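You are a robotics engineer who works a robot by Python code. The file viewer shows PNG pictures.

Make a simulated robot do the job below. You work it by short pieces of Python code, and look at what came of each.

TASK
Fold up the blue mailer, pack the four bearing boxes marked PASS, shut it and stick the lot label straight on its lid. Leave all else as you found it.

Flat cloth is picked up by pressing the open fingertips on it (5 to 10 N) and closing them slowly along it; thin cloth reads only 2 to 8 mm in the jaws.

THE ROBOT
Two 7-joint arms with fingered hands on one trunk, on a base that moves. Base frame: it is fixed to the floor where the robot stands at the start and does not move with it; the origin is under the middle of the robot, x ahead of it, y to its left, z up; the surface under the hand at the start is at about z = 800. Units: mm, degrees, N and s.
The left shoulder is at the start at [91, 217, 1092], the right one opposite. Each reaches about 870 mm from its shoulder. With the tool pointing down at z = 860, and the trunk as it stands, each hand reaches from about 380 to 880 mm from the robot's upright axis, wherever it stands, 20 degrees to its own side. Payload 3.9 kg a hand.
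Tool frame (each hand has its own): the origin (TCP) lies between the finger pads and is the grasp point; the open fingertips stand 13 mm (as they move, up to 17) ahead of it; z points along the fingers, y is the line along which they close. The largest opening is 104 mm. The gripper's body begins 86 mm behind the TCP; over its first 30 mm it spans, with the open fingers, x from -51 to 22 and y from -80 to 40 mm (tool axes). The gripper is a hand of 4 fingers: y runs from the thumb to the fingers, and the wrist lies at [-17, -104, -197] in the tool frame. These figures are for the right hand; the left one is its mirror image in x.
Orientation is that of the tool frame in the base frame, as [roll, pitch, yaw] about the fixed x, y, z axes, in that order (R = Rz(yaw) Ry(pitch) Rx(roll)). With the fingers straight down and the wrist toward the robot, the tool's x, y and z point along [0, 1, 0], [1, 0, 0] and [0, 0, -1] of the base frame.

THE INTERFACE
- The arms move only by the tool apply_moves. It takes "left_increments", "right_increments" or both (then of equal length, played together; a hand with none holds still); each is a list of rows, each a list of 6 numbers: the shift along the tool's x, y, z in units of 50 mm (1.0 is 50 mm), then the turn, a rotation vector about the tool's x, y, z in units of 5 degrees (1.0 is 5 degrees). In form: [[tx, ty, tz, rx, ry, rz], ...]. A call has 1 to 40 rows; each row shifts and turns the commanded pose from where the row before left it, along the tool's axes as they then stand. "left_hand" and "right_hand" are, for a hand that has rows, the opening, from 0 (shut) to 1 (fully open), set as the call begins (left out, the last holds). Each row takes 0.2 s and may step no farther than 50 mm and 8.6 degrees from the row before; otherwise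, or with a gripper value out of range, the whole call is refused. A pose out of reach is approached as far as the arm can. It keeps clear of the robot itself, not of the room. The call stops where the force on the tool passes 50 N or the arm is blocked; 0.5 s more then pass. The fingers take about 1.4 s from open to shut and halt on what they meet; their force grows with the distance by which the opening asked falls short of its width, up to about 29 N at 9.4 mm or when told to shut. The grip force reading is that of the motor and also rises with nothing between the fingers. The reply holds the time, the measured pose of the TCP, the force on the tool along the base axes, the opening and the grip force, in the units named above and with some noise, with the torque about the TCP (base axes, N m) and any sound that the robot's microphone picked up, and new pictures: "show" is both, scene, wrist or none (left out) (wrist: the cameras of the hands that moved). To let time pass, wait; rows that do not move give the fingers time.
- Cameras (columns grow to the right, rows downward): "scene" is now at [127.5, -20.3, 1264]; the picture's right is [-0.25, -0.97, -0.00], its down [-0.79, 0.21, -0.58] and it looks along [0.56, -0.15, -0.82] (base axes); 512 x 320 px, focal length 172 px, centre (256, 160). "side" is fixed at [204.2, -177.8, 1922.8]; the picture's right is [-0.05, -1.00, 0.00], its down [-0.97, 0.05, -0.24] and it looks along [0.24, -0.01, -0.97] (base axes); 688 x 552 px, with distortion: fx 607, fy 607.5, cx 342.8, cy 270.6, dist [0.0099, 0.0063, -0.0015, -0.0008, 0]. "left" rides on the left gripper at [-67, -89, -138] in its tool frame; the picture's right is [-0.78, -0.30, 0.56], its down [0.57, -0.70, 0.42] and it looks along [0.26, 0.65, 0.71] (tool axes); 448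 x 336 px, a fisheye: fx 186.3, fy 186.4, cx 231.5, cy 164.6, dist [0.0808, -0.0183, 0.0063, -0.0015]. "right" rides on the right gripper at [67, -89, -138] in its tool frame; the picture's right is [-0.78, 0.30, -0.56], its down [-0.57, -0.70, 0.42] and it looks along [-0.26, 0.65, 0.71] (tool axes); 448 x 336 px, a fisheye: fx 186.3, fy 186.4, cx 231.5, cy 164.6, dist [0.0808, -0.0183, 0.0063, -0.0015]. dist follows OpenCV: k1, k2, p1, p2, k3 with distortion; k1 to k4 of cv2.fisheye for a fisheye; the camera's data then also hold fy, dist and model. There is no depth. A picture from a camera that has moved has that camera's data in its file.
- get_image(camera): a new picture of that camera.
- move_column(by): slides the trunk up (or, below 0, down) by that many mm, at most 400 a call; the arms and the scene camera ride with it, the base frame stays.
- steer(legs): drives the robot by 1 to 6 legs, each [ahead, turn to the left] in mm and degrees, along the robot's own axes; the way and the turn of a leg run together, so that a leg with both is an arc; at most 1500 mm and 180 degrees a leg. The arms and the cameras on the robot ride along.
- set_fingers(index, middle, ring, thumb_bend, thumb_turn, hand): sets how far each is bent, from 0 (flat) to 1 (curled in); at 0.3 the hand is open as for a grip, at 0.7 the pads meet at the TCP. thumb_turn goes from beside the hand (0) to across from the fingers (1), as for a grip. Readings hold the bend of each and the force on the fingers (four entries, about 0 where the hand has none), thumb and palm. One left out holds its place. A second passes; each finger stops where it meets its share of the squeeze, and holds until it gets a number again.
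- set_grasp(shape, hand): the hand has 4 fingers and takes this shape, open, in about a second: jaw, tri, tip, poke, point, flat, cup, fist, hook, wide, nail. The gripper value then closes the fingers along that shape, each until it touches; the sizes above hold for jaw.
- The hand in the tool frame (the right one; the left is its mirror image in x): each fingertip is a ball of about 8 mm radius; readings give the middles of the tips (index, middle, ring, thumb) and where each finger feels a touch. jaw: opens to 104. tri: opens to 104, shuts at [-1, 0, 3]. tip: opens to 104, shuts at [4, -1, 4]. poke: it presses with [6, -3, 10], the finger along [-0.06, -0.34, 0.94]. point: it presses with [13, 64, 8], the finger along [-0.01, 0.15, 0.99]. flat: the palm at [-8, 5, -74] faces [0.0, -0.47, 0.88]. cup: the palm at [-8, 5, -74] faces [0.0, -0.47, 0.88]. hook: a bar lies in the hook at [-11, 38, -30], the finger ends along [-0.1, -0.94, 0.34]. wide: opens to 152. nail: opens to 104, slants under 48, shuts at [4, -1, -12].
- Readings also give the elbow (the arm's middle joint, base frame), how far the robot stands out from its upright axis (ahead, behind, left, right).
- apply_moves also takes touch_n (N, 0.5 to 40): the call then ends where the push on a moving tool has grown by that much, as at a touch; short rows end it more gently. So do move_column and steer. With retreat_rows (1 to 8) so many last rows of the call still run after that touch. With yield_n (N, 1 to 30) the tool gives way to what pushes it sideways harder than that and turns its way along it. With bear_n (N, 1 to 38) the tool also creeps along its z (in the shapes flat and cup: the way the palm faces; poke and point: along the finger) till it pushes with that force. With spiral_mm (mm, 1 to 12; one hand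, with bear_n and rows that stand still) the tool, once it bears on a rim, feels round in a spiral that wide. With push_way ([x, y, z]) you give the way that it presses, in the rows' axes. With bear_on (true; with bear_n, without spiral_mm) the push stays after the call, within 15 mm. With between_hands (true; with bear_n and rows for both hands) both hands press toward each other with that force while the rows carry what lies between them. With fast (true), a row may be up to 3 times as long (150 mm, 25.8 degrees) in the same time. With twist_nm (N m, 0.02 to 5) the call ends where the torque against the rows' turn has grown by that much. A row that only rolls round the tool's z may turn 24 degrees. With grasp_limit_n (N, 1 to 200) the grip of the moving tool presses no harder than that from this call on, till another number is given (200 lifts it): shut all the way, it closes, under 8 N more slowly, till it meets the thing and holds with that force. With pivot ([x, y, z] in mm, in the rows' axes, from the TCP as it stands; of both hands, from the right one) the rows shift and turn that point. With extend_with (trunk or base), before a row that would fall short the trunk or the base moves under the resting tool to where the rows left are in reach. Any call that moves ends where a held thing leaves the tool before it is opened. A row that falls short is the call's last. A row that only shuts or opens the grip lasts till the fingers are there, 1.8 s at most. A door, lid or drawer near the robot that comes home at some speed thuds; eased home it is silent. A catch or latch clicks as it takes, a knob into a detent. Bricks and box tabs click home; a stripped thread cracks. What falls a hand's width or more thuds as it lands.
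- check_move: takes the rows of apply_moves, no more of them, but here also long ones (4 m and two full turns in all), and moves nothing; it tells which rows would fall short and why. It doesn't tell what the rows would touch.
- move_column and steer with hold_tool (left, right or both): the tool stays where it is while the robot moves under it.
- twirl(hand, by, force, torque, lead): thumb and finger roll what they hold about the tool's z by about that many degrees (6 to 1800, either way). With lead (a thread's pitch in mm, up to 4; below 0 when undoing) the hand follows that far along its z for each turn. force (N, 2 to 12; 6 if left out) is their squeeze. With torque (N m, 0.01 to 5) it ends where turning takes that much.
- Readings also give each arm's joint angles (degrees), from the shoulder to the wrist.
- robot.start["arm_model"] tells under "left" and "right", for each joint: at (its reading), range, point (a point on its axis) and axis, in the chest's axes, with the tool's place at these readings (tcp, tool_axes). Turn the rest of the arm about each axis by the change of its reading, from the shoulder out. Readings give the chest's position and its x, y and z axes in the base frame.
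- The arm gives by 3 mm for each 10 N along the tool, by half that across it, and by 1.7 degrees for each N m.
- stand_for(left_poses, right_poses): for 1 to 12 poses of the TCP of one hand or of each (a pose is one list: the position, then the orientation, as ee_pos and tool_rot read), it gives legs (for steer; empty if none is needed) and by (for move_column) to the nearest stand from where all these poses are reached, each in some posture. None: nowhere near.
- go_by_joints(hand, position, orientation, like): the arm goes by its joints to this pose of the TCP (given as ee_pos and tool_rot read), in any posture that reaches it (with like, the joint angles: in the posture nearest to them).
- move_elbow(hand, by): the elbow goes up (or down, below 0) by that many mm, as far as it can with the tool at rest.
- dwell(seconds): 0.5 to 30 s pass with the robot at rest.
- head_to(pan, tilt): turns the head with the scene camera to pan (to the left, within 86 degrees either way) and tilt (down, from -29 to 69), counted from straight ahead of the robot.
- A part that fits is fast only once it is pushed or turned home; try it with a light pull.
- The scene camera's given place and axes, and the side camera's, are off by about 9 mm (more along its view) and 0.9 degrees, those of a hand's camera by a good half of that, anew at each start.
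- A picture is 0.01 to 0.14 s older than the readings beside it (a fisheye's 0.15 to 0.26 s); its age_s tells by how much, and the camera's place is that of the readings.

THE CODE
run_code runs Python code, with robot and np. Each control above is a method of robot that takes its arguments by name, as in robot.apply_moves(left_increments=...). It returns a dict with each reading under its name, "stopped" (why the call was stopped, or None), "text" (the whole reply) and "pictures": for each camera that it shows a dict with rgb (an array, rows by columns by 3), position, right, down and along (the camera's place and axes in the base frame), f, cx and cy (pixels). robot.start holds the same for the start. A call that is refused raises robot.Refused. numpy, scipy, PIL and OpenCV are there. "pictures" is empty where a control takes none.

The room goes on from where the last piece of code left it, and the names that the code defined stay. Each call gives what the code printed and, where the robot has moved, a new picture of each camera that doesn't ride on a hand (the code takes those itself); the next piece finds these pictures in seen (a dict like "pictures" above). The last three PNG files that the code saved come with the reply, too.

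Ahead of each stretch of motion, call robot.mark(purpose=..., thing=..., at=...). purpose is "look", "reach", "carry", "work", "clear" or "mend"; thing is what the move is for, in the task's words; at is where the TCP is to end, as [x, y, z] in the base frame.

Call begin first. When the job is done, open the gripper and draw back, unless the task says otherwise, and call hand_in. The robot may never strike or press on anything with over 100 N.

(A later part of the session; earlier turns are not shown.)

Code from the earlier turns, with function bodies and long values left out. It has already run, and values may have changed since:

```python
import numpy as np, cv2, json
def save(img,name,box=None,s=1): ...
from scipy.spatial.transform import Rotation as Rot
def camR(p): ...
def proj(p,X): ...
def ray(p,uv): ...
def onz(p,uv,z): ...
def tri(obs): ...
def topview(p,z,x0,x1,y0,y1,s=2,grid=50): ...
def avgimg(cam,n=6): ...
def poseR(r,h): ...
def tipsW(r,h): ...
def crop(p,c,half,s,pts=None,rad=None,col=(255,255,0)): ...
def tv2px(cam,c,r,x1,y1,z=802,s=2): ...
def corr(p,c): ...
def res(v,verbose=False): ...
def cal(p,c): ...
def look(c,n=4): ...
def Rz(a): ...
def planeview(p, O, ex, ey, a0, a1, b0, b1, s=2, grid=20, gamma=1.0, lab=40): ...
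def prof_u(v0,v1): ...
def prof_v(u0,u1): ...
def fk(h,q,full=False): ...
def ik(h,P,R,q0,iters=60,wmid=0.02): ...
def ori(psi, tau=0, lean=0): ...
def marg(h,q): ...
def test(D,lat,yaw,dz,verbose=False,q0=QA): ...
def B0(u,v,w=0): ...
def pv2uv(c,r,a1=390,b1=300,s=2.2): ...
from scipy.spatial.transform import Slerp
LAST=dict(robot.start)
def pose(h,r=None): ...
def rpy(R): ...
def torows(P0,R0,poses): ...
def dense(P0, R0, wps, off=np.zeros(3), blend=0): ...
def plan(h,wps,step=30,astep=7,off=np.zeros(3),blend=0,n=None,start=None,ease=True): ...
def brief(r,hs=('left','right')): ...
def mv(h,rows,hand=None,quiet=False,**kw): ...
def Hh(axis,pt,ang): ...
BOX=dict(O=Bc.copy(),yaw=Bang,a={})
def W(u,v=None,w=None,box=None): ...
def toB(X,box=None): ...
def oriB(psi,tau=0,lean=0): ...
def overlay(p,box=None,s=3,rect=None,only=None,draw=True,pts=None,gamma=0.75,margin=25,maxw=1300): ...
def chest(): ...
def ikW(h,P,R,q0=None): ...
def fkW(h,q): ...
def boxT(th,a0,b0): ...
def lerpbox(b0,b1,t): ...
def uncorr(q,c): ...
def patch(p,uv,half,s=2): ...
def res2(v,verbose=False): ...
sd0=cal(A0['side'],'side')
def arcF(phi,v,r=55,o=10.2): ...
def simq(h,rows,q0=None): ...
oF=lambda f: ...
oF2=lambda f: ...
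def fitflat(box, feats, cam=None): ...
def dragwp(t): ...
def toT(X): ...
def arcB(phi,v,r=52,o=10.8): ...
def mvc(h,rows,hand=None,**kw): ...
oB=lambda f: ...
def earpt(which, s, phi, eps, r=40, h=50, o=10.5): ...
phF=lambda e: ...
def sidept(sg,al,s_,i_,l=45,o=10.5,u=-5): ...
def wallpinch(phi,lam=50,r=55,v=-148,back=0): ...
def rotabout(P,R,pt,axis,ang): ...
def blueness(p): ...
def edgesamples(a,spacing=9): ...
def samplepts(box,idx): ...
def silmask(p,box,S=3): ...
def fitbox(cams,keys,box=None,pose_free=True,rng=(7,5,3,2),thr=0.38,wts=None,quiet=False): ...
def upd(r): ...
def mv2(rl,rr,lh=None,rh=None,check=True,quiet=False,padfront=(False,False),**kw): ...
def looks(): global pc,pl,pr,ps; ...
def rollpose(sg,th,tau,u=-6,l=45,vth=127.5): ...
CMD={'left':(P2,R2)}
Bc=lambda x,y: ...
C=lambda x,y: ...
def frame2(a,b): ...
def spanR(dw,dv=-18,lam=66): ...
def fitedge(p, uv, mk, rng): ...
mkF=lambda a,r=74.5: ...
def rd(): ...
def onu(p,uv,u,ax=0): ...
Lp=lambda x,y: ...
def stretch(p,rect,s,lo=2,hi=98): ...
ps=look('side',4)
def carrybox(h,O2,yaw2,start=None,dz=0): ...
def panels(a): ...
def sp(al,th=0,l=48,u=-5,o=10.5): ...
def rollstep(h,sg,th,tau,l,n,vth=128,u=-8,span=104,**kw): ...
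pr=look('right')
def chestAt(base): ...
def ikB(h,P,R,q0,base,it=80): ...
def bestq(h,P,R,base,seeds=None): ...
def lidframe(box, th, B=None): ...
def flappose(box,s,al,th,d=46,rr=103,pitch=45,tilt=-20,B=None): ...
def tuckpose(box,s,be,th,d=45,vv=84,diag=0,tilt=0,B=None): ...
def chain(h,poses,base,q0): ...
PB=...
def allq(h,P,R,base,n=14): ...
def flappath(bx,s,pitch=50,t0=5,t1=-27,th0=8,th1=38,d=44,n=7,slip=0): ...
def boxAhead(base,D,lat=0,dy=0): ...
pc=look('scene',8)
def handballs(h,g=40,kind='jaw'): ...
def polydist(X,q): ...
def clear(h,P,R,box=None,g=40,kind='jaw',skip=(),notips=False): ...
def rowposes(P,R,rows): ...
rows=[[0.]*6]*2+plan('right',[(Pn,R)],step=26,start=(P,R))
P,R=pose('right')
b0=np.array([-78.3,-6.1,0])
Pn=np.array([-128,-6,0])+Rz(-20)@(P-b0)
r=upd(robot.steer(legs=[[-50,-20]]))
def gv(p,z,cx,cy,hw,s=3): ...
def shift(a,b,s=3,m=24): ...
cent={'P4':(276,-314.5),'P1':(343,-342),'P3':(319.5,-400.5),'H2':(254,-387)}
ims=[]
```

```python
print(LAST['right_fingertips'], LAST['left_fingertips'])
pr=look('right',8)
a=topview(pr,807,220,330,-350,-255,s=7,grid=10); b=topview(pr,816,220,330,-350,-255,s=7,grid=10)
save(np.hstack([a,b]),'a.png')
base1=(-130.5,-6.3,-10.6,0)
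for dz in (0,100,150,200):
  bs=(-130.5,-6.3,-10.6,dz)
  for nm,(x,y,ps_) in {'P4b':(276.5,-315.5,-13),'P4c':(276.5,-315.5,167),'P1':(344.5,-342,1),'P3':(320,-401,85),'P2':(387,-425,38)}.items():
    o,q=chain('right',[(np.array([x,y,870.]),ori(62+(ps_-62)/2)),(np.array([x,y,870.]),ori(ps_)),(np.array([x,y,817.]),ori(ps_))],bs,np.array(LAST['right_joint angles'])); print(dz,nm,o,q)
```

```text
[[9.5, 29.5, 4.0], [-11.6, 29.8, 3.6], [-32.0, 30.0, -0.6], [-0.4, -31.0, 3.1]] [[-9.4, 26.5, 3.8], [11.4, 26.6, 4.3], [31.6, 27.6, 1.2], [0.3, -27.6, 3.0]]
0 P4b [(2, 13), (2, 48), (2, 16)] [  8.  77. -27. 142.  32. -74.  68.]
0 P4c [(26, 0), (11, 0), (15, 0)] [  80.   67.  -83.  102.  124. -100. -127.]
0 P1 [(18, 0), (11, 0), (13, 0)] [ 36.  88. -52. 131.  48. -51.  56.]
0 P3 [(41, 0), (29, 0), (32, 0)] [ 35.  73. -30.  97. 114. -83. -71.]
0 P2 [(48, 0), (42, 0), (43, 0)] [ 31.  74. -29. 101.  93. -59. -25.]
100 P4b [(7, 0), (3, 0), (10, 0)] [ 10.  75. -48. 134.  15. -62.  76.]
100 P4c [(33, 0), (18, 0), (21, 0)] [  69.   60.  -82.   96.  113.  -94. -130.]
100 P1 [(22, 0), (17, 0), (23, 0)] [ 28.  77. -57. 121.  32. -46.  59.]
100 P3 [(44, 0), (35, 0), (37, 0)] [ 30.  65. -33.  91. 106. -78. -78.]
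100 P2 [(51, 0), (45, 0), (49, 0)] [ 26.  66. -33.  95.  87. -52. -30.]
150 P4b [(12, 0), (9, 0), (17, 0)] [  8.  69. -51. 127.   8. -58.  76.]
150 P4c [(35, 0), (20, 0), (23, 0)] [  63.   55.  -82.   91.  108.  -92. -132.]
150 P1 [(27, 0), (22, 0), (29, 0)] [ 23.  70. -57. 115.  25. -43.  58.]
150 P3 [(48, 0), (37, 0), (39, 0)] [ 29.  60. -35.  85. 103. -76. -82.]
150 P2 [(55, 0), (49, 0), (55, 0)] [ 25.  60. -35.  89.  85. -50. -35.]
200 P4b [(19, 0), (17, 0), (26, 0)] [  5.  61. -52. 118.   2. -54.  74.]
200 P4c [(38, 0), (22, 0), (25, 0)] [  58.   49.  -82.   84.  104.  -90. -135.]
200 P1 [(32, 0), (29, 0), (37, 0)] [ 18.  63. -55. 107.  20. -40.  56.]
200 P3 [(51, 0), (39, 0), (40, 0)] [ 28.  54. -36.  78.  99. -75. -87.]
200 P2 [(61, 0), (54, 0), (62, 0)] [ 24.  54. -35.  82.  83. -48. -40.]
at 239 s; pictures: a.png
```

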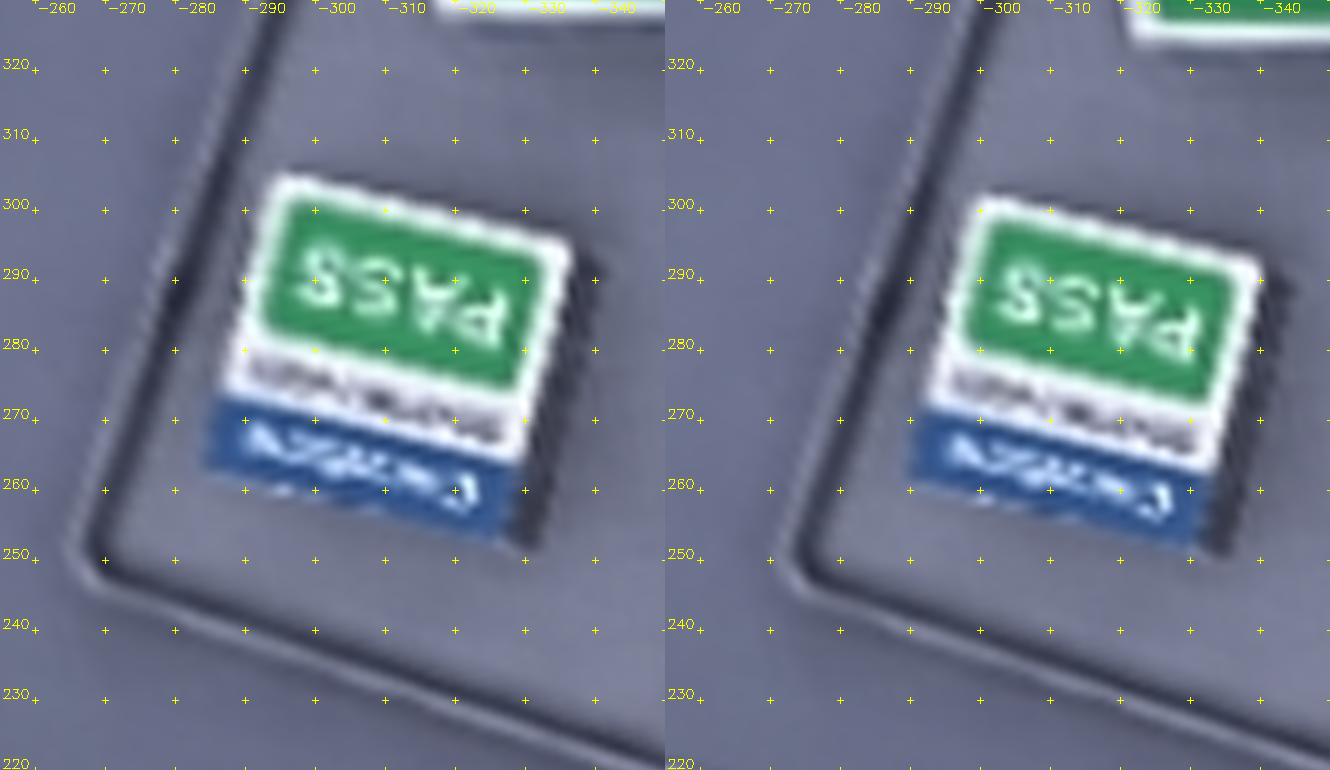

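```python
PK={'P4':(276.6,-315.3,77),'P1':(344.6,-342.2,1.2),'P3':(320.1,-401.2,85),'P2':(387,-425.3,38.3)}
x,y,ps_=PK['P4']; Rg=ori(ps_); Ph=np.array([x,y,842.])-Rg[:,1]*1.5
robot.mark(purpose='reach',thing='bearing box marked PASS',at=[x,y,817.0])
r=upd(robot.set_grasp(shape='tri',hand='right')); print(r['right_fingertips'],r['right_bend'],r['time'])
rows=plan('right',[(Ph+np.array([3,-5,25.]),Rg),(Ph,Rg)],step=24,blend=20)
r=mvc('right',rows,hand=0.49); CMD['right']=(Ph,Rg); print(r['right_fingertips'],r['right_bend'])
pr=look('right',6)
T=tipsW(r,'right'); print(T.round(1))
save(overlay(pr,rect=(120,90,340,300),s=5,draw=False,pts=T),'a.png')
save(topview(pr,816,220,350,-370,-255,s=7,grid=10),'b.png')
```

```text
[[11.5, 56.6, 3.3], [-10.9, 59.0, 3.7], [-29.8, -6.8, -49.9], [0.2, -59.6, 1.2]] [0.31, 0.3, 0.93, 0.3, 0.98] 240.1
t=241.9 stopped=None
right pos [278.4, -315.5, 842.0] rot [179.9, 0.1, 167.1] F [-0.6, 0.2, -1.4] T [-0.03, -0.02, 0.0] gap 50.6 grip 0.1 ff [0.1, 0.0, 0.0, 0.0, 0.0, 0.0] q [62, 95, -66, 122, 128, -55, -58]
right joints allow a turn about the tool's z of: [50.0, -150.0]
[[10.8, 33.4, 4.2], [-11.2, 33.2, 2.6], [-29.7, -7.4, -53.1], [-0.7, -34.3, 3.0]] [0.5, 0.51, 0.95, 0.51, 1.0]
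[[ 275.3 -280.5  837.8]
 [ 296.7 -285.6  839.5]
 [ 305.6 -329.4  895.1]
 [ 271.4 -349.1  838.9]]
at 242 s; pictures: scene, side, a.png, b.png
```

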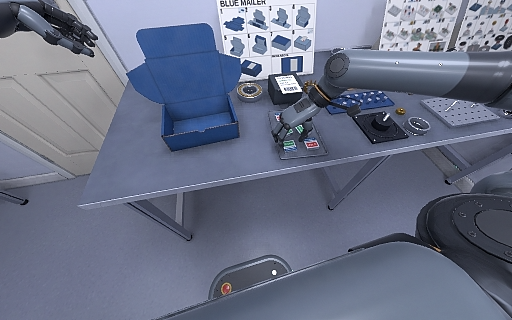

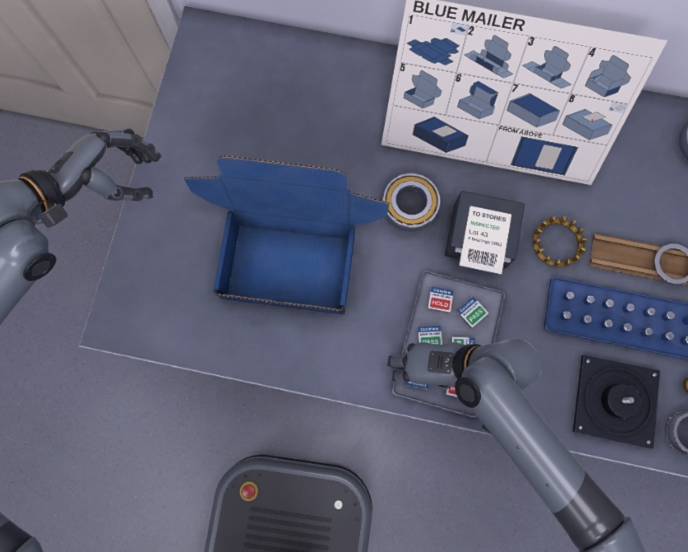

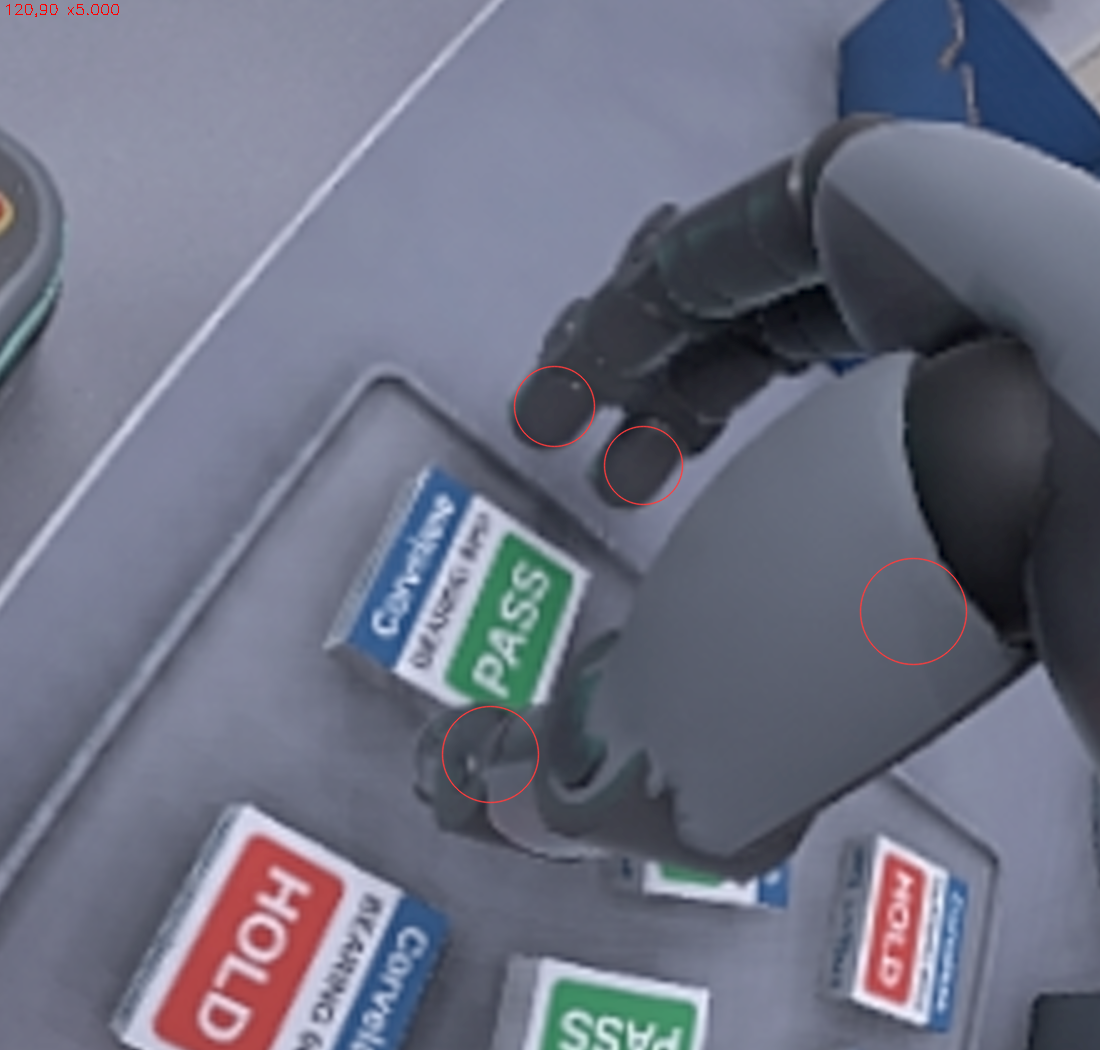

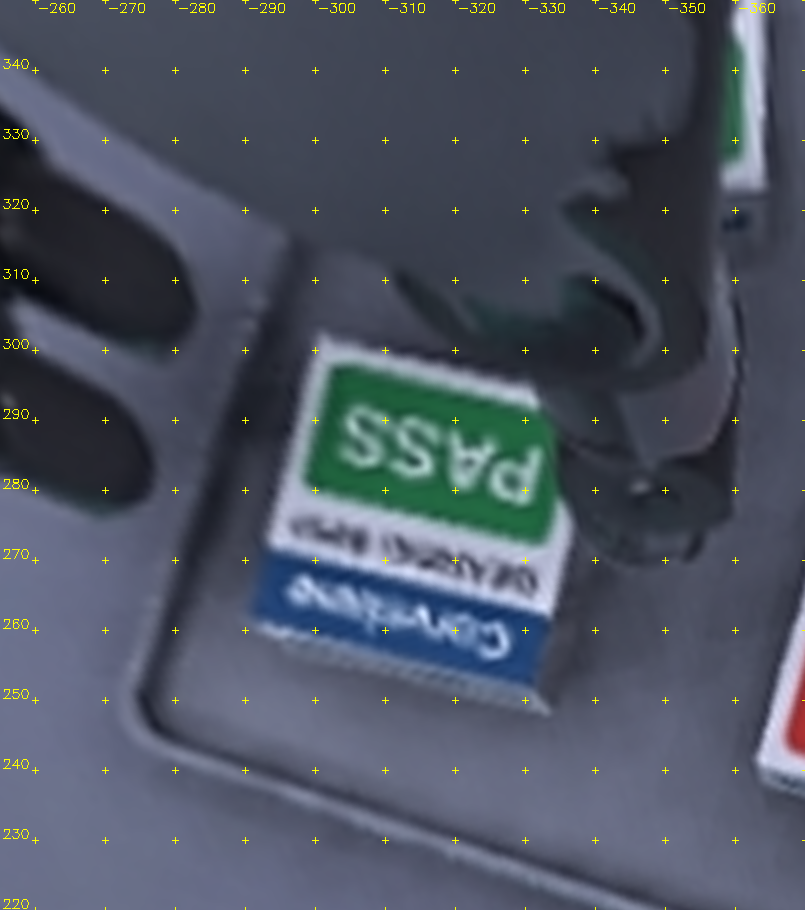

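```python
Pg=np.array([276.5,-317.1,816.3])
rows=plan('right',[(Pg+np.array([0,0,14.]),Rg),(Pg,Rg)],step=6,ease=False)
r=mv('right',rows,touch_n=3)
print(tipsW(r,'right').round(1))
if r['stopped'] is None:
    r=mv('right',[[0.]*6],hand=0.0,grasp_limit_n=9); print(tipsW(r,'right').round(1))
pr=look('right',4); T=tipsW(r,'right')
save(overlay(pr,rect=(120,90,340,300),s=5,draw=False,pts=T),'a.png')
```

```text
t=243.4 stopped=None
right pos [275.3, -317.9, 818.1] rot [179.9, 0.2, 167.1] F [0.4, -0.8, 2.2] T [0.04, -0.09, -0.04] gap 50.6 grip 0.1 ff [0.0, 2.5, 0.1, 0.0, 0.1, 0.0] q [60, 94, -67, 122, 126, -53, -60]
right_touch: [None, [-15.3, 37.4, 8.8], None, None]
right joints allow a turn about the tool's z of: [40.0, -150.0]
[[ 272.2 -282.9  813.9]
 [ 293.4 -289.   814.1]
 [ 302.4 -331.8  871.3]
 [ 268.3 -351.5  815. ]]
t=244.3 stopped=None
right pos [275.0, -317.4, 816.5] rot [179.9, 0.1, 167.1] F [-0.1, -0.3, 2.1] T [-0.01, 0.02, 0.04] gap 38.0 grip 9.4 ff [1.7, 1.6, 0.1, 0.0, 3.2, 0.0] q [60, 94, -67, 122, 126, -53, -60]
left_mean force: [0.13, 0.01, -0.08]
right_mean force: [0.24, 0.19, 2.4]
right_touch: [[11.9, 22.0, 7.8], [-11.2, 19.0, 6.3], None, [0.8, -27.9, 6.2]]
right joints allow a turn about the tool's z of: [40.0, -150.0]
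[[ 271.6 -291.3  812. ]
 [ 291.1 -295.4  811.8]
 [ 302.  -330.7  870.2]
 [ 268.5 -348.2  813.3]]
at 244 s; pictures: scene, side, a.png
```

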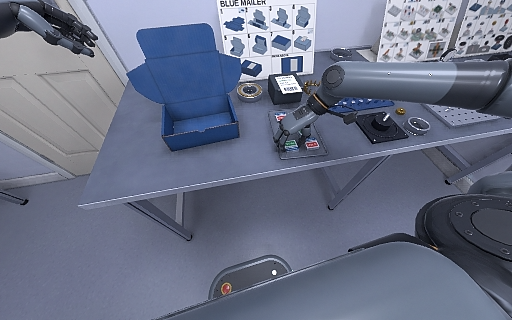

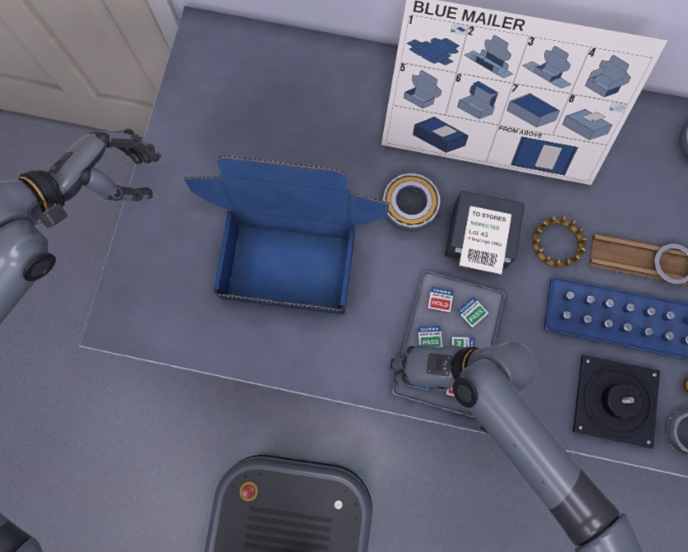

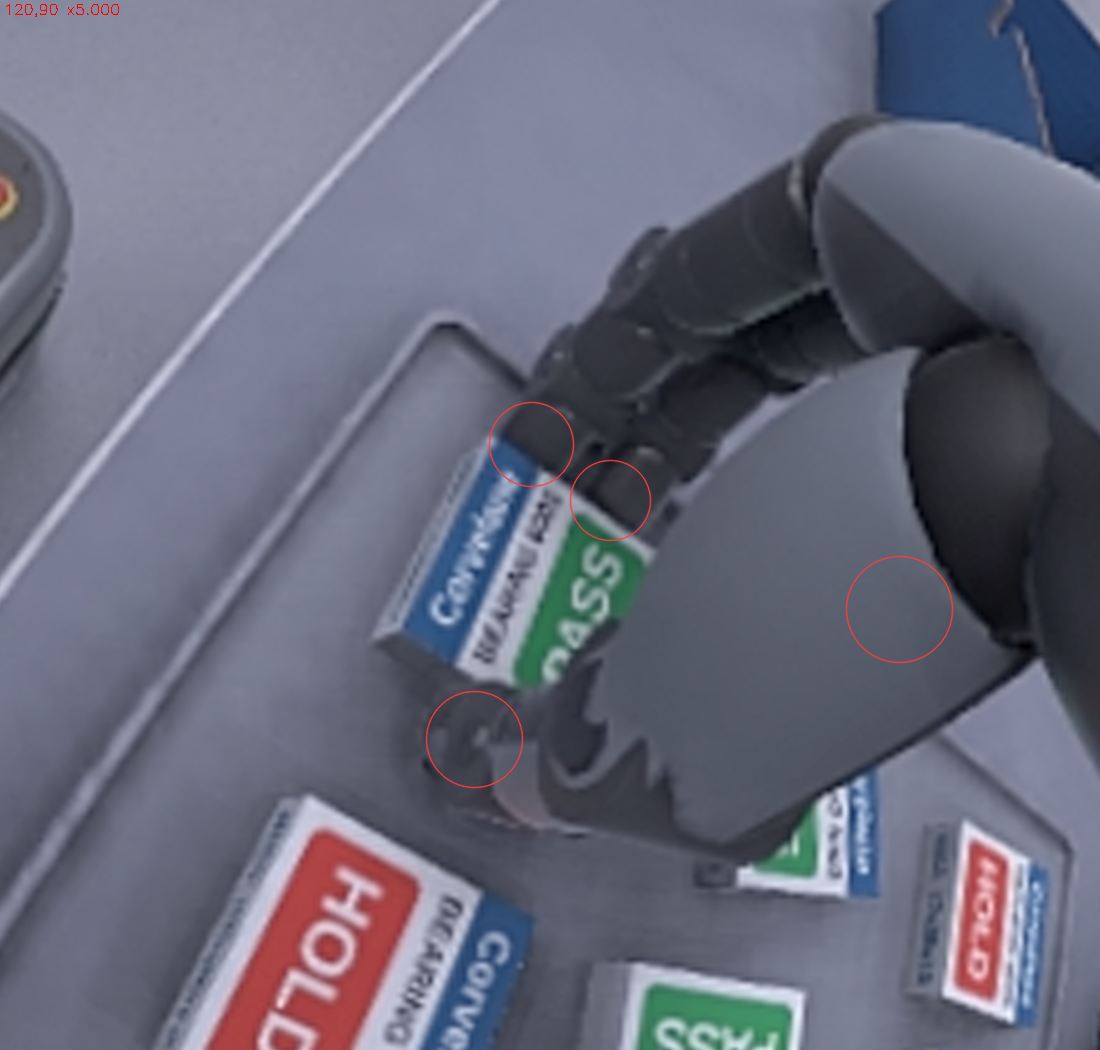

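```python
def armballs(h,P,R,q0):
    q,e,ea=ikW(h,P,R,q0); c,A=chest(); p,r_,pts,axs=fk(h,q,True); pts=c+pts@A.T; axs=axs@A.T
    B=[np.r_[pts[5]+k*axs[5],42] for k in (-60,-30,0,30,60)]+[np.r_[pts[5]+(pts[4]-pts[5])*t,42] for t in (0.2,0.4,0.6)]+[np.r_[pts[6],42]]
    return np.array(B),q
def clearpath(h,rows,g=40,kind='tri',start=None,box=None,skip=('base',),every=1):
    P,R=start or pose(h); q=np.array(LAST[h+'_joint angles']); out=[]; box=box or BOX
    for i,(p,r_) in enumerate(rowposes(P,R,rows)):
        B,q=armballs(h,p,r_,q)
        if i%every and i<len(rows)-1: continue
        c1=clear(h,p,r_,box,g,kind,skip); X=toB(B[:,:3],box)
        c2=min((round(float((polydist(X,pn)-B[:,3]).min())),k) for k,pn in panels(box['a']).items() if k in('lid','tuck','dL','dR','F','oL','oR'))
        out.append('%d:%s/%s'%(i,(round(c1[0]),c1[1]),c2))
    print(' '.join(out))
def carryrows(u,v,wend,lift=38,start=None,lifttilt=None):
    P,R=start or pose('right'); Rp=oriB(90,0)
    Rm=Slerp([0,1],Rot.from_matrix([R,Rp]))(0.85).as_matrix()
    return plan('right',[(P+np.array([0,0,lift*1.6]),R),(W(-25,-150,125),Rm),(W(u-6,v-4,122),Rp),(W(u,v,55),Rp),(W(u,v,wend),Rp)],step=32,blend=28,start=(P,R))
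rows=carryrows(9,36,24); print(len(rows)); clearpath('right',rows,g=40)
print(np.array([toB(p) for p,_ in rowposes(*pose('right'),rows)]).round())
```

```text
19
0:(114, 'oR')/(215, 'oR') 1:(114, 'oR')/(225, 'oR') 2:(109, 'oR')/(230, 'oR') 3:(89, 'oR')/(219, 'dR') 4:(70, 'oR')/(192, 'dR') 5:(54, 'oR')/(166, 'dR') 6:(43, 'oR')/(141, 'dR') 7:(36, 'sR')/(119, 'dR') 8:(36, 'oR')/(99, 'dR') 9:(41, 'iR')/(86, 'dR') 10:(38, 'sR')/(66, 'tuck') 11:(42, 'iR')/(48, 'tuck') 12:(41, 'tuck')/(35, 'tuck') 13:(32, 'tuck')/(9, 'tuck') 14:(25, 'tuck')/(-15, 'tuck') 15:(17, 'tuck')/(-23, 'tuck') 16:(14, 'tuck')/(-25, 'tuck') 17:(8, 'iL')/(-26, 'lid') 18:(8, 'iL')/(-26, 'lid')
[[-170. -267.   25.]
 [-170. -267.   47.]
 [-162. -260.   74.]
 [-140. -243.   85.]
 [-118. -224.   93.]
 [ -95. -206.  101.]
 [ -72. -188.  109.]
 [ -50. -170.  116.]
 [ -30. -149.  123.]
 [ -20. -120.  125.]
 [ -16.  -91.  124.]
 [ -11.  -61.  124.]
 [  -7.  -32.  123.]
 [  -2.   -2.  123.]
 [   3.   26.  115.]
 [   6.   34.   87.]
 [   8.   36.   57.]
 [   9.   36.   34.]
 [   9.   36.   24.]]
at 244 s; pictures: none, as the robot has not moved
```

```python
def drawballs(p,B,rect,s):
    im=overlay(p,rect=rect,s=s,draw=False)
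    for i,b in enumerate(B):
        q=(proj(p,b[:3])[0]-rect[:2])*s; rr=p['f']*b[3]/((b[:3]-p['position'])@p['along'])*s
        cv2.circle(im,(int(q[0]),int(q[1])),int(rr),(255,60,60),1,cv2.LINE_AA); cv2.putText(im,str(i),(int(q[0]),int(q[1])),0,0.5,(255,255,0),1)
    return im
def armpts(h,q):
    c,A=chest(); p,r_,pts,axs=fk(h,q,True); return c+pts@A.T,axs@A.T
pts,axs=armpts('right',np.array(LAST['right_joint angles']))
P,R=pose('right'); print(((pts-P)@R).round(),(axs@R).round(2))
B=np.array([np.r_[pts[5]+k*axs[5],30] for k in (-80,-40,0,40,80)]+[np.r_[pts[6],30],np.r_[pts[4],30]])
ps=look('side'); pc=look('scene')
save(drawballs(ps,B,(370,280,620,500),5),'a.png'); save(drawballs(pc,B,(250,20,450,170),6),'b.png')
```

```text
[[ 388.   62. -254.]
 [ 368.   -4. -264.]
 [ 347.  -87. -279.]
 [ 271. -274. -309.]
 [ 174. -221. -285.]
 [ -17. -105. -198.]
 [ -17.  -72. -154.]] [[-0.03 -0.95 -0.3 ]
 [ 0.5  -0.27  0.82]
 [-0.24 -0.96 -0.18]
 [-0.13  0.21 -0.97]
 [-0.69  0.68  0.24]
 [-0.5  -0.69  0.52]
 [ 0.    0.6   0.8 ]]
at 244 s; pictures: a.png, b.png
```

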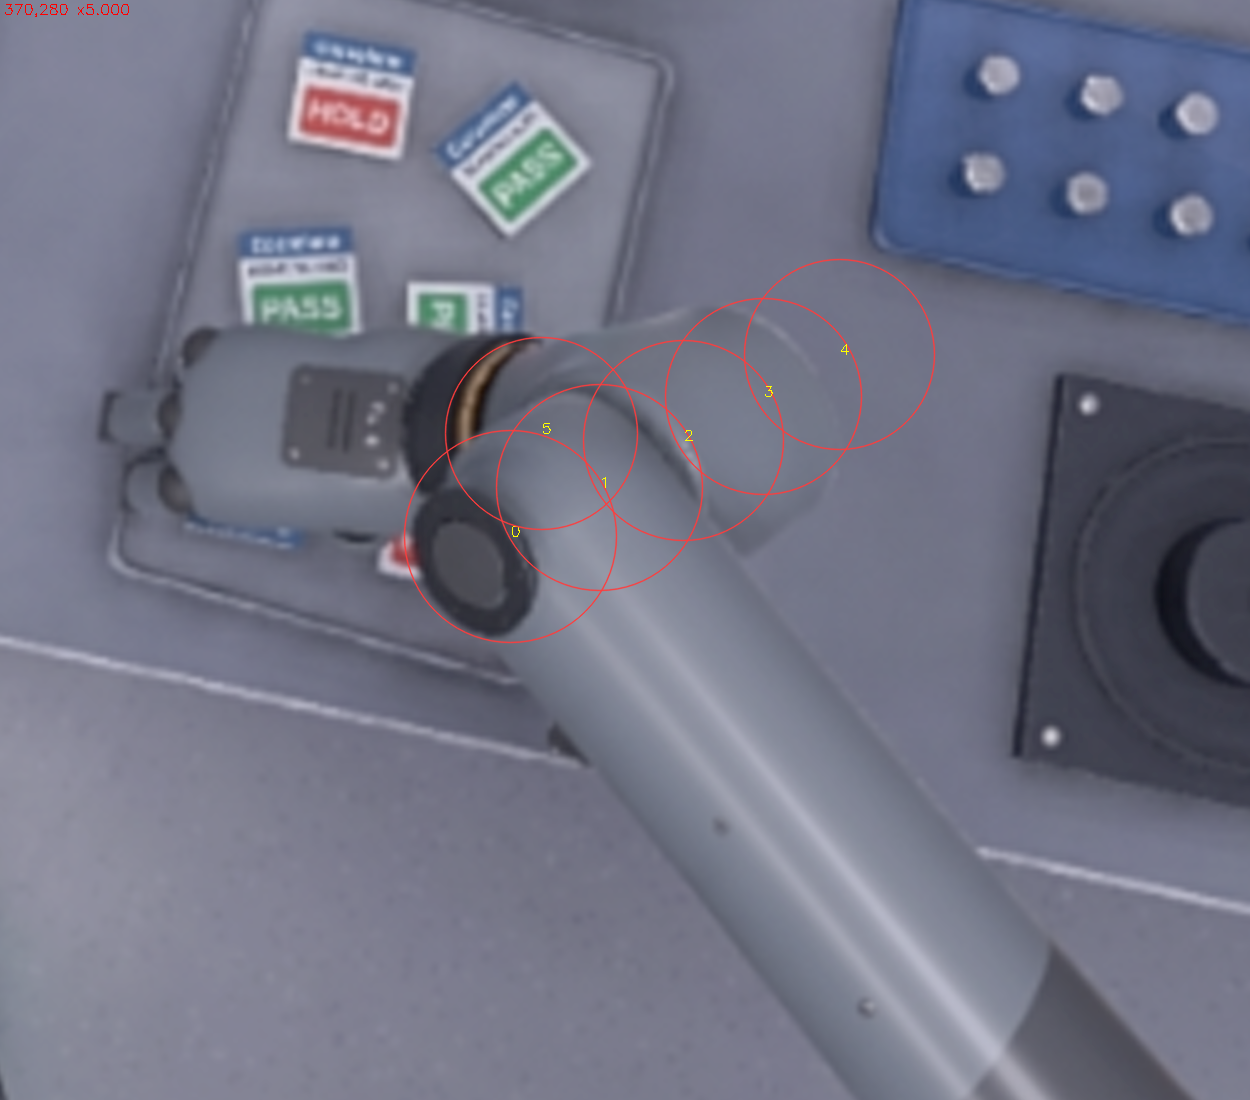

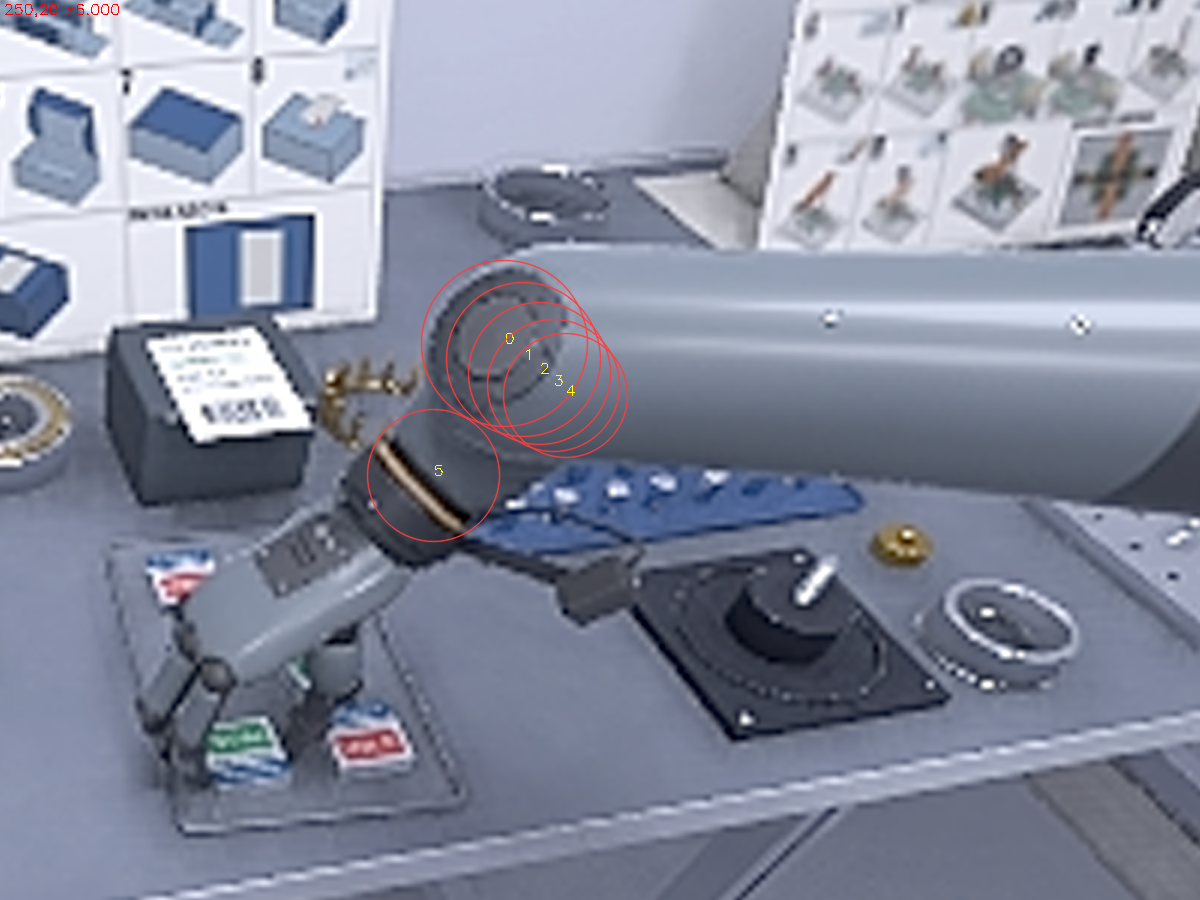

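```python
def armballs(h,P,R,q0):
    q,e,ea=ikW(h,P,R,q0); pts,axs=armpts(h,q); a=axs[5]*(1 if h=='right' else SGL)
    e1=axs[6]; e2=np.cross(a,e1)
    B=[np.r_[pts[5]+k*a,rr] for k,rr in ((-62,32),(-35,40),(0,41))]+[np.r_[pts[5]+40*a+29*(np.cos(t)*e1+np.sin(t)*e2),12] for t in np.arange(8)*np.pi/4]
    f0=pts[5]-45*a; B+=[np.r_[f0+(pts[4]-f0)*t,38] for t in (0.2,0.4,0.6,0.8)]+[np.r_[pts[6],33]]
    return np.array(B),q
# which side of joint 6 the left barrel is on: by mirror symmetry of the model
qs=np.array([60,94,-67,122,126,-53,-60.]); _,_,pl_,al_=fk('left',qs,True); _,_,pr_,ar_=fk('right',qs,True)
SGL=float(np.sign((al_[5]*[1,-1,1])@ar_[5])); print(SGL,(pl_[5]*[1,-1,1]-pr_[5]).round())
rows=carryrows(-36,35,24); print(len(rows)); clearpath('right',rows,g=40)
rows=carryrows(10,35,16); clearpath('right',rows,g=40)
```

```text
-1.0 [-0. -0. -0.]
18
0:(114, 'oR')/(224, 'oR') 1:(114, 'oR')/(235, 'oR') 2:(107, 'oR')/(239, 'oR') 3:(86, 'oR')/(223, 'dR') 4:(66, 'oR')/(195, 'dR') 5:(50, 'oR')/(168, 'dR') 6:(40, 'oR')/(143, 'dR') 7:(36, 'sR')/(120, 'dR') 8:(37, 'sR')/(104, 'dR') 9:(40, 'sR')/(94, 'tuck') 10:(39, 'iR')/(81, 'tuck') 11:(47, 'F')/(67, 'tuck') 12:(45, 'F')/(58, 'tuck') 13:(39, 'F')/(57, 'tuck') 14:(22, 'F')/(51, 'tuck') 15:(19, 'F')/(48, 'tuck') 16:(10, 'iL')/(46, 'tuck') 17:(9, 'iL')/(46, 'lid')
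0:(114, 'oR')/(224, 'oR') 1:(114, 'oR')/(234, 'oR') 2:(109, 'oR')/(239, 'oR') 3:(88, 'oR')/(227, 'dR') 4:(69, 'oR')/(199, 'dR') 5:(53, 'oR')/(173, 'dR') 6:(42, 'oR')/(148, 'dR') 7:(36, 'sR')/(126, 'dR') 8:(36, 'sR')/(106, 'dR') 9:(42, 'iR')/(93, 'dR') 10:(38, 'sR')/(72, 'tuck') 11:(44, 'sR')/(54, 'tuck') 12:(38, 'tuck')/(37, 'tuck') 13:(30, 'tuck')/(21, 'tuck') 14:(22, 'tuck')/(12, 'tuck') 15:(15, 'tuck')/(3, 'tuck') 16:(13, 'tuck')/(1, 'tuck') 17:(9, 'iL')/(0, 'lid') 18:(9, 'iL')/(-1, 'lid')
at 244 s; pictures: none, as the robot has not moved
```

```python
rows=carryrows(-37,35,22)
robot.mark(purpose='carry',thing='bearing box marked PASS',at=[float(x) for x in W(-37,35,14.5)])
r=mvc('right',rows); print(toB(pose('right')[0]).round(1),r.get('right_mean force'))
if r['stopped'] is None:
    rows=plan('right',[(W(-37,35,13.0),oriB(90,0))],step=3,ease=False)
    r=mv('right',rows,touch_n=1.5); print(toB(pose('right')[0]).round(1))
pr=look('right',4); ps=look('side')
save(overlay(pr,rect=(0,0,448,336),s=2.8,only=['base','F','iL','iR','B']),'a.png')
```

```text
t=248.5 stopped=None
right pos [460.2, -45.3, 821.6] rot [179.8, -0.3, 169.7] F [0.3, 0.4, -0.2] T [0.03, 0.04, -0.02] gap 35.7 grip 8.6 ff [4.5, 4.1, 0.1, 0.0, 8.5, 0.0] q [81, 36, -75, 82, 109, -54, -36]
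right_touch: [[9.3, 18.8, 3.6], [-11.0, 19.6, 4.1], None, [0.3, -22.9, 2.9]]
right joints allow a turn about the tool's z of: [190.0, -50.0]
[-36.5  34.1  19.3] None
t=249.3 stopped=None
right pos [459.1, -44.6, 817.0] rot [-179.4, 0.1, 169.7] F [-0.6, -0.4, -0.3] T [0.04, 0.0, 0.01] gap 35.7 grip 9.2 ff [5.2, 3.7, 0.0, 0.0, 8.6, 0.1] q [81, 35, -76, 83, 108, -53, -35]
right_touch: [[9.4, 20.7, 5.1], [-11.1, 18.1, 4.0], None, [1.4, -22.9, 3.1]]
right joints allow a turn about the tool's z of: [190.0, -50.0]
[-37.7  34.6  14.7]
at 249 s; pictures: scene, side, a.png
```

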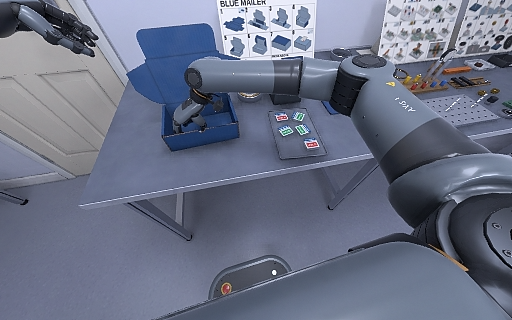

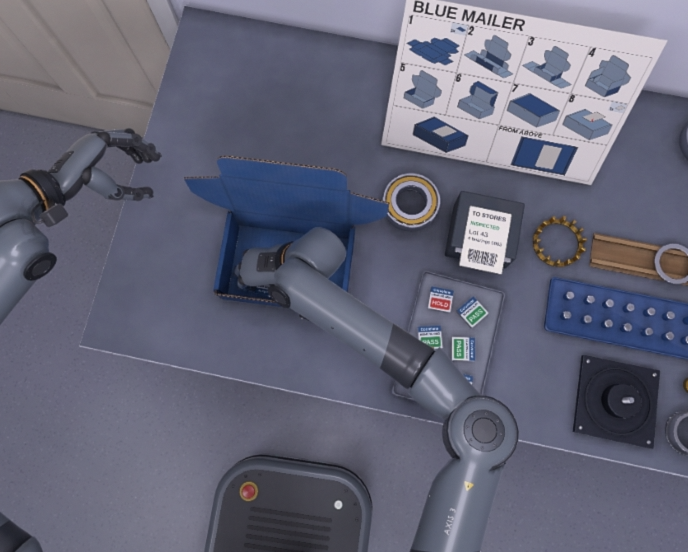

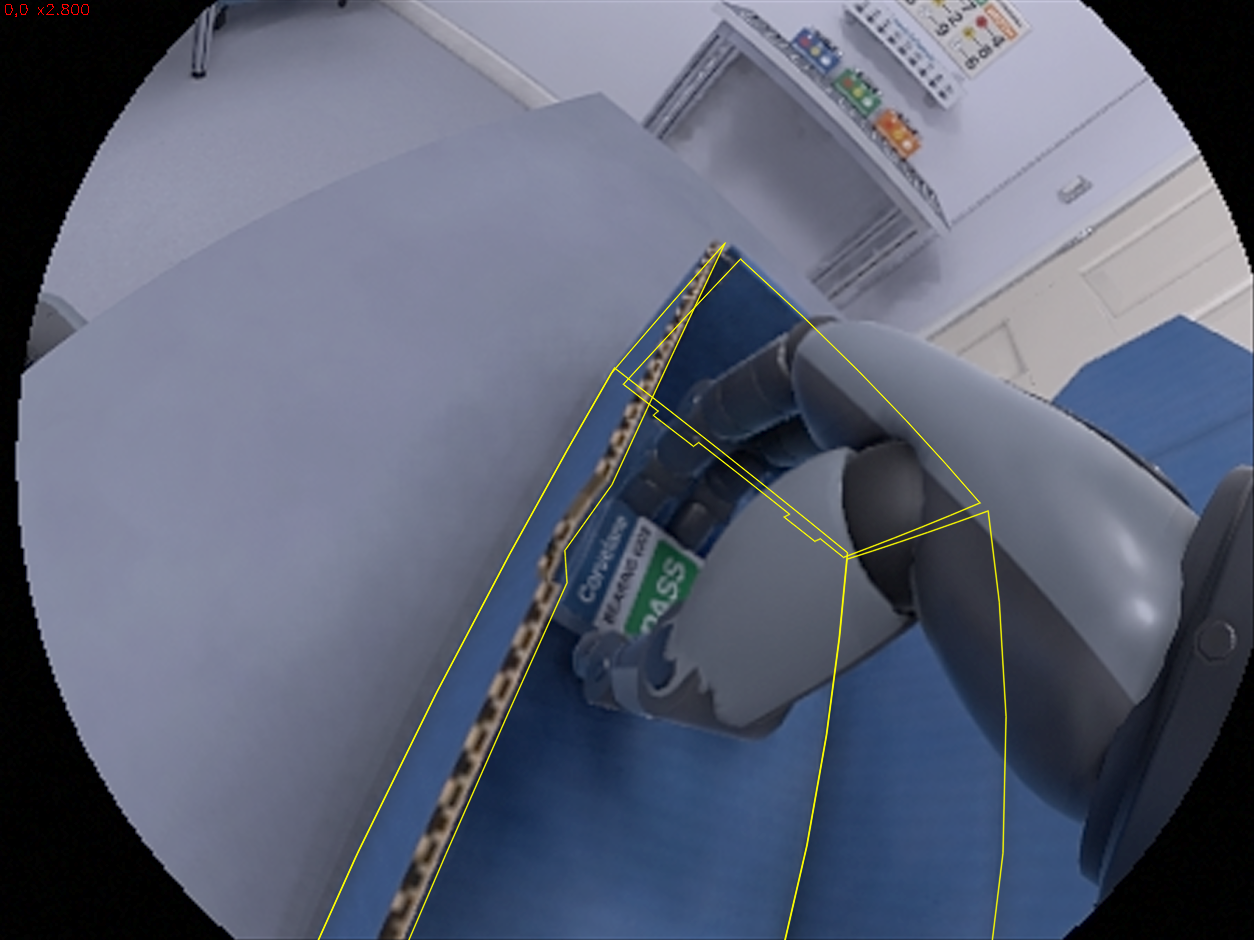

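```python
def track(h,rows,r,alpha=0.4):
    Pm,Rm=pose(h)
    if r['stopped'] is None:
        P,R=rowposes(*CMD[h],rows)[-1]
        if np.linalg.norm(r[h+'_wrist_force'])<2.0 and np.linalg.norm(Pm-P)<6:
            P=P+alpha*(Pm-P); R=R@Rot.from_rotvec(alpha*Rot.from_matrix(R.T@Rm).as_rotvec()).as_matrix()
        CMD[h]=(P,R)
    else: CMD[h]=(Pm,Rm)
def go(h,rows,hand=None,check=True,**kw):
    r=(mvc if check else mv)(h,rows,hand,**kw); track(h,rows,r); return r
def go2(rl,rr,**kw):
    r=mv2(rl,rr,**kw); track('left',rl,r); track('right',rr,r); return r
def pl_(h,wps,**kw): return plan(h,wps,start=CMD[h],**kw)
CMD['right']=(pose('right')[0]+np.array([0,0,0.4]),oriB(90,0))
r=go('right',pl_('right',[(W(-37,35,10.5),oriB(90,0))],step=2.5,ease=False),check=False,touch_n=1.5); print(toB(pose('right')[0]).round(1))
def outrows(target,Rt,zh=842):
    P,R=CMD['right']; b=toB(P); Rm=Slerp([0,1],Rot.from_matrix([R,Rt]))(0.2).as_matrix()
    Ph=np.array([target[0],target[1],zh])
    return [[0.]*6]+pl_('right',[(W(b[0],b[1],60),R),(W(b[0]-4,b[1]-3,120),R),(W(-45,-150,120),Rm),(Ph+np.array([0,5,45.]),Rt),(Ph,Rt)],step=34,blend=26),Ph
x,y,ps_=PK['P1']; Rg=ori(ps_); rows,Ph=outrows((x,y),Rg); print(len(rows)); clearpath('right',rows,g=52,start=CMD['right'])
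print(robot.check_move(right_increments=rows)['text'][:200])
```

```text
t=250.2 stopped=stopped in row 2 (right hand): the force on the tool changed by as much as was asked; the commanded pose now lies on the row's line, as far along as the tool got
right pos [459.0, -45.0, 816.8] rot [-179.5, 0.1, 169.7] F [-0.2, 0.6, 1.1] T [0.08, 0.02, -0.02] gap 35.3 grip 9.0 ff [5.5, 4.4, 0.0, 0.0, 8.8, 0.0] q [81, 36, -76, 83, 108, -53, -35]
right_touch: [[9.4, 20.6, 6.0], [-10.7, 18.7, 3.4], None, [-0.1, -22.8, 3.0]]
right joints allow a turn about the tool's z of: [190.0, -50.0]
stopped in row 2 (right hand): the force on the tool changed by as much as was asked; the commanded pose now lies on the row's line, as far along as the tool got
[-37.7  34.2  14.5]
21
0:(8, 'iL')/(47, 'lid') 1:(8, 'iL')/(48, 'lid') 2:(13, 'iL')/(49, 'tuck') 3:(19, 'F')/(52, 'tuck') 4:(36, 'F')/(59, 'tuck') 5:(41, 'F')/(67, 'tuck') 6:(42, 'F')/(82, 'tuck') 7:(34, 'iR')/(103, 'tuck') 8:(40, 'sR')/(121, 'dR') 9:(32, 'sR')/(132, 'dR') 10:(30, 'oR')/(148, 'dR') 11:(33, 'sR')/(162, 'dR') 12:(40, 'sR')/(177, 'dR') 13:(51, 'oR')/(191, 'dR') 14:(64, 'sR')/(205, 'dR') 15:(78, 'sR')/(214, 'oR') 16:(92, 'oR')/(219, 'oR') 17:(108, 'oR')/(224, 'oR') 18:(123, 'oR')/(224, 'oR') 19:(125, 'oR')/(213, 'oR') 20:(125, 'oR')/(208, 'oR')
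every row is in reach
right fingertips at the last pose, as now bent (base frame): [[369.0, -333.0, 837.0], [369.0, -353.0, 837.0], [341.0, -373.0, 904.0], [316.0, -342.0, 838.0]]
at 250 s; pictures: scene, side
```

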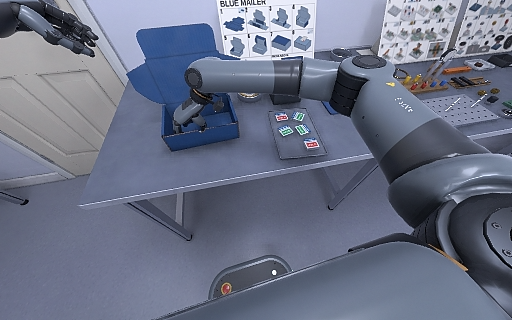

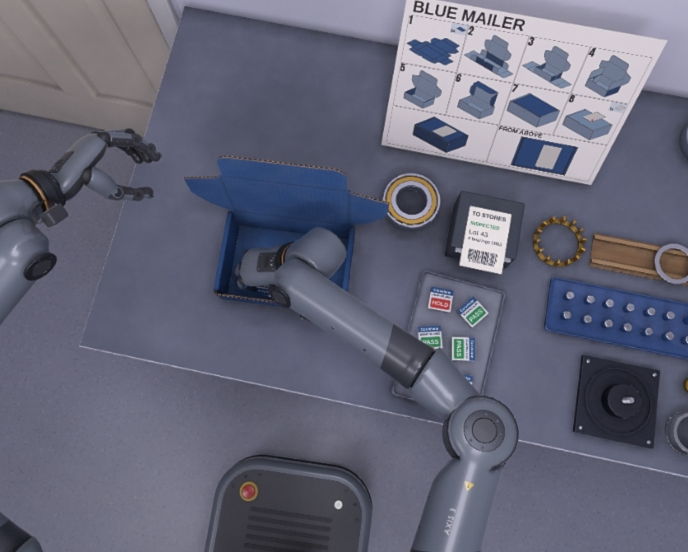

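```python
robot.mark(purpose='reach',thing='bearing box marked PASS',at=[x,y,816.0])
r=go('right',[[0.]*6]+rows,hand=0.51)
pr=look('right',6); ps=look('side'); T=tipsW(r,'right'); print(T.round(1),CMD['right'][0].round(1))
save(overlay(ps,only=['base']),'a.png')
save(topview(pr,816,280,420,-410,-280,s=6,grid=10),'b.png')
```

```text
t=255.9 stopped=None
right pos [343.6, -342.9, 843.7] rot [179.9, -0.4, 91.4] F [-0.1, 1.0, -0.8] T [0.01, -0.03, -0.03] gap 54.2 grip 0.0 ff [0.0, 0.0, 0.0, 0.0, 0.0, 0.1] q [66, 96, -82, 134, 52, -43, 61]
right joints allow a turn about the tool's z of: [120.0, -210.0]
[[ 377.9 -332.   839.7]
 [ 378.6 -353.1  840.3]
 [ 337.5 -374.1  897.7]
 [ 307.4 -343.4  840.5]] [ 344.2 -342.5  842.7]
at 256 s; pictures: scene, side, a.png, b.png
```

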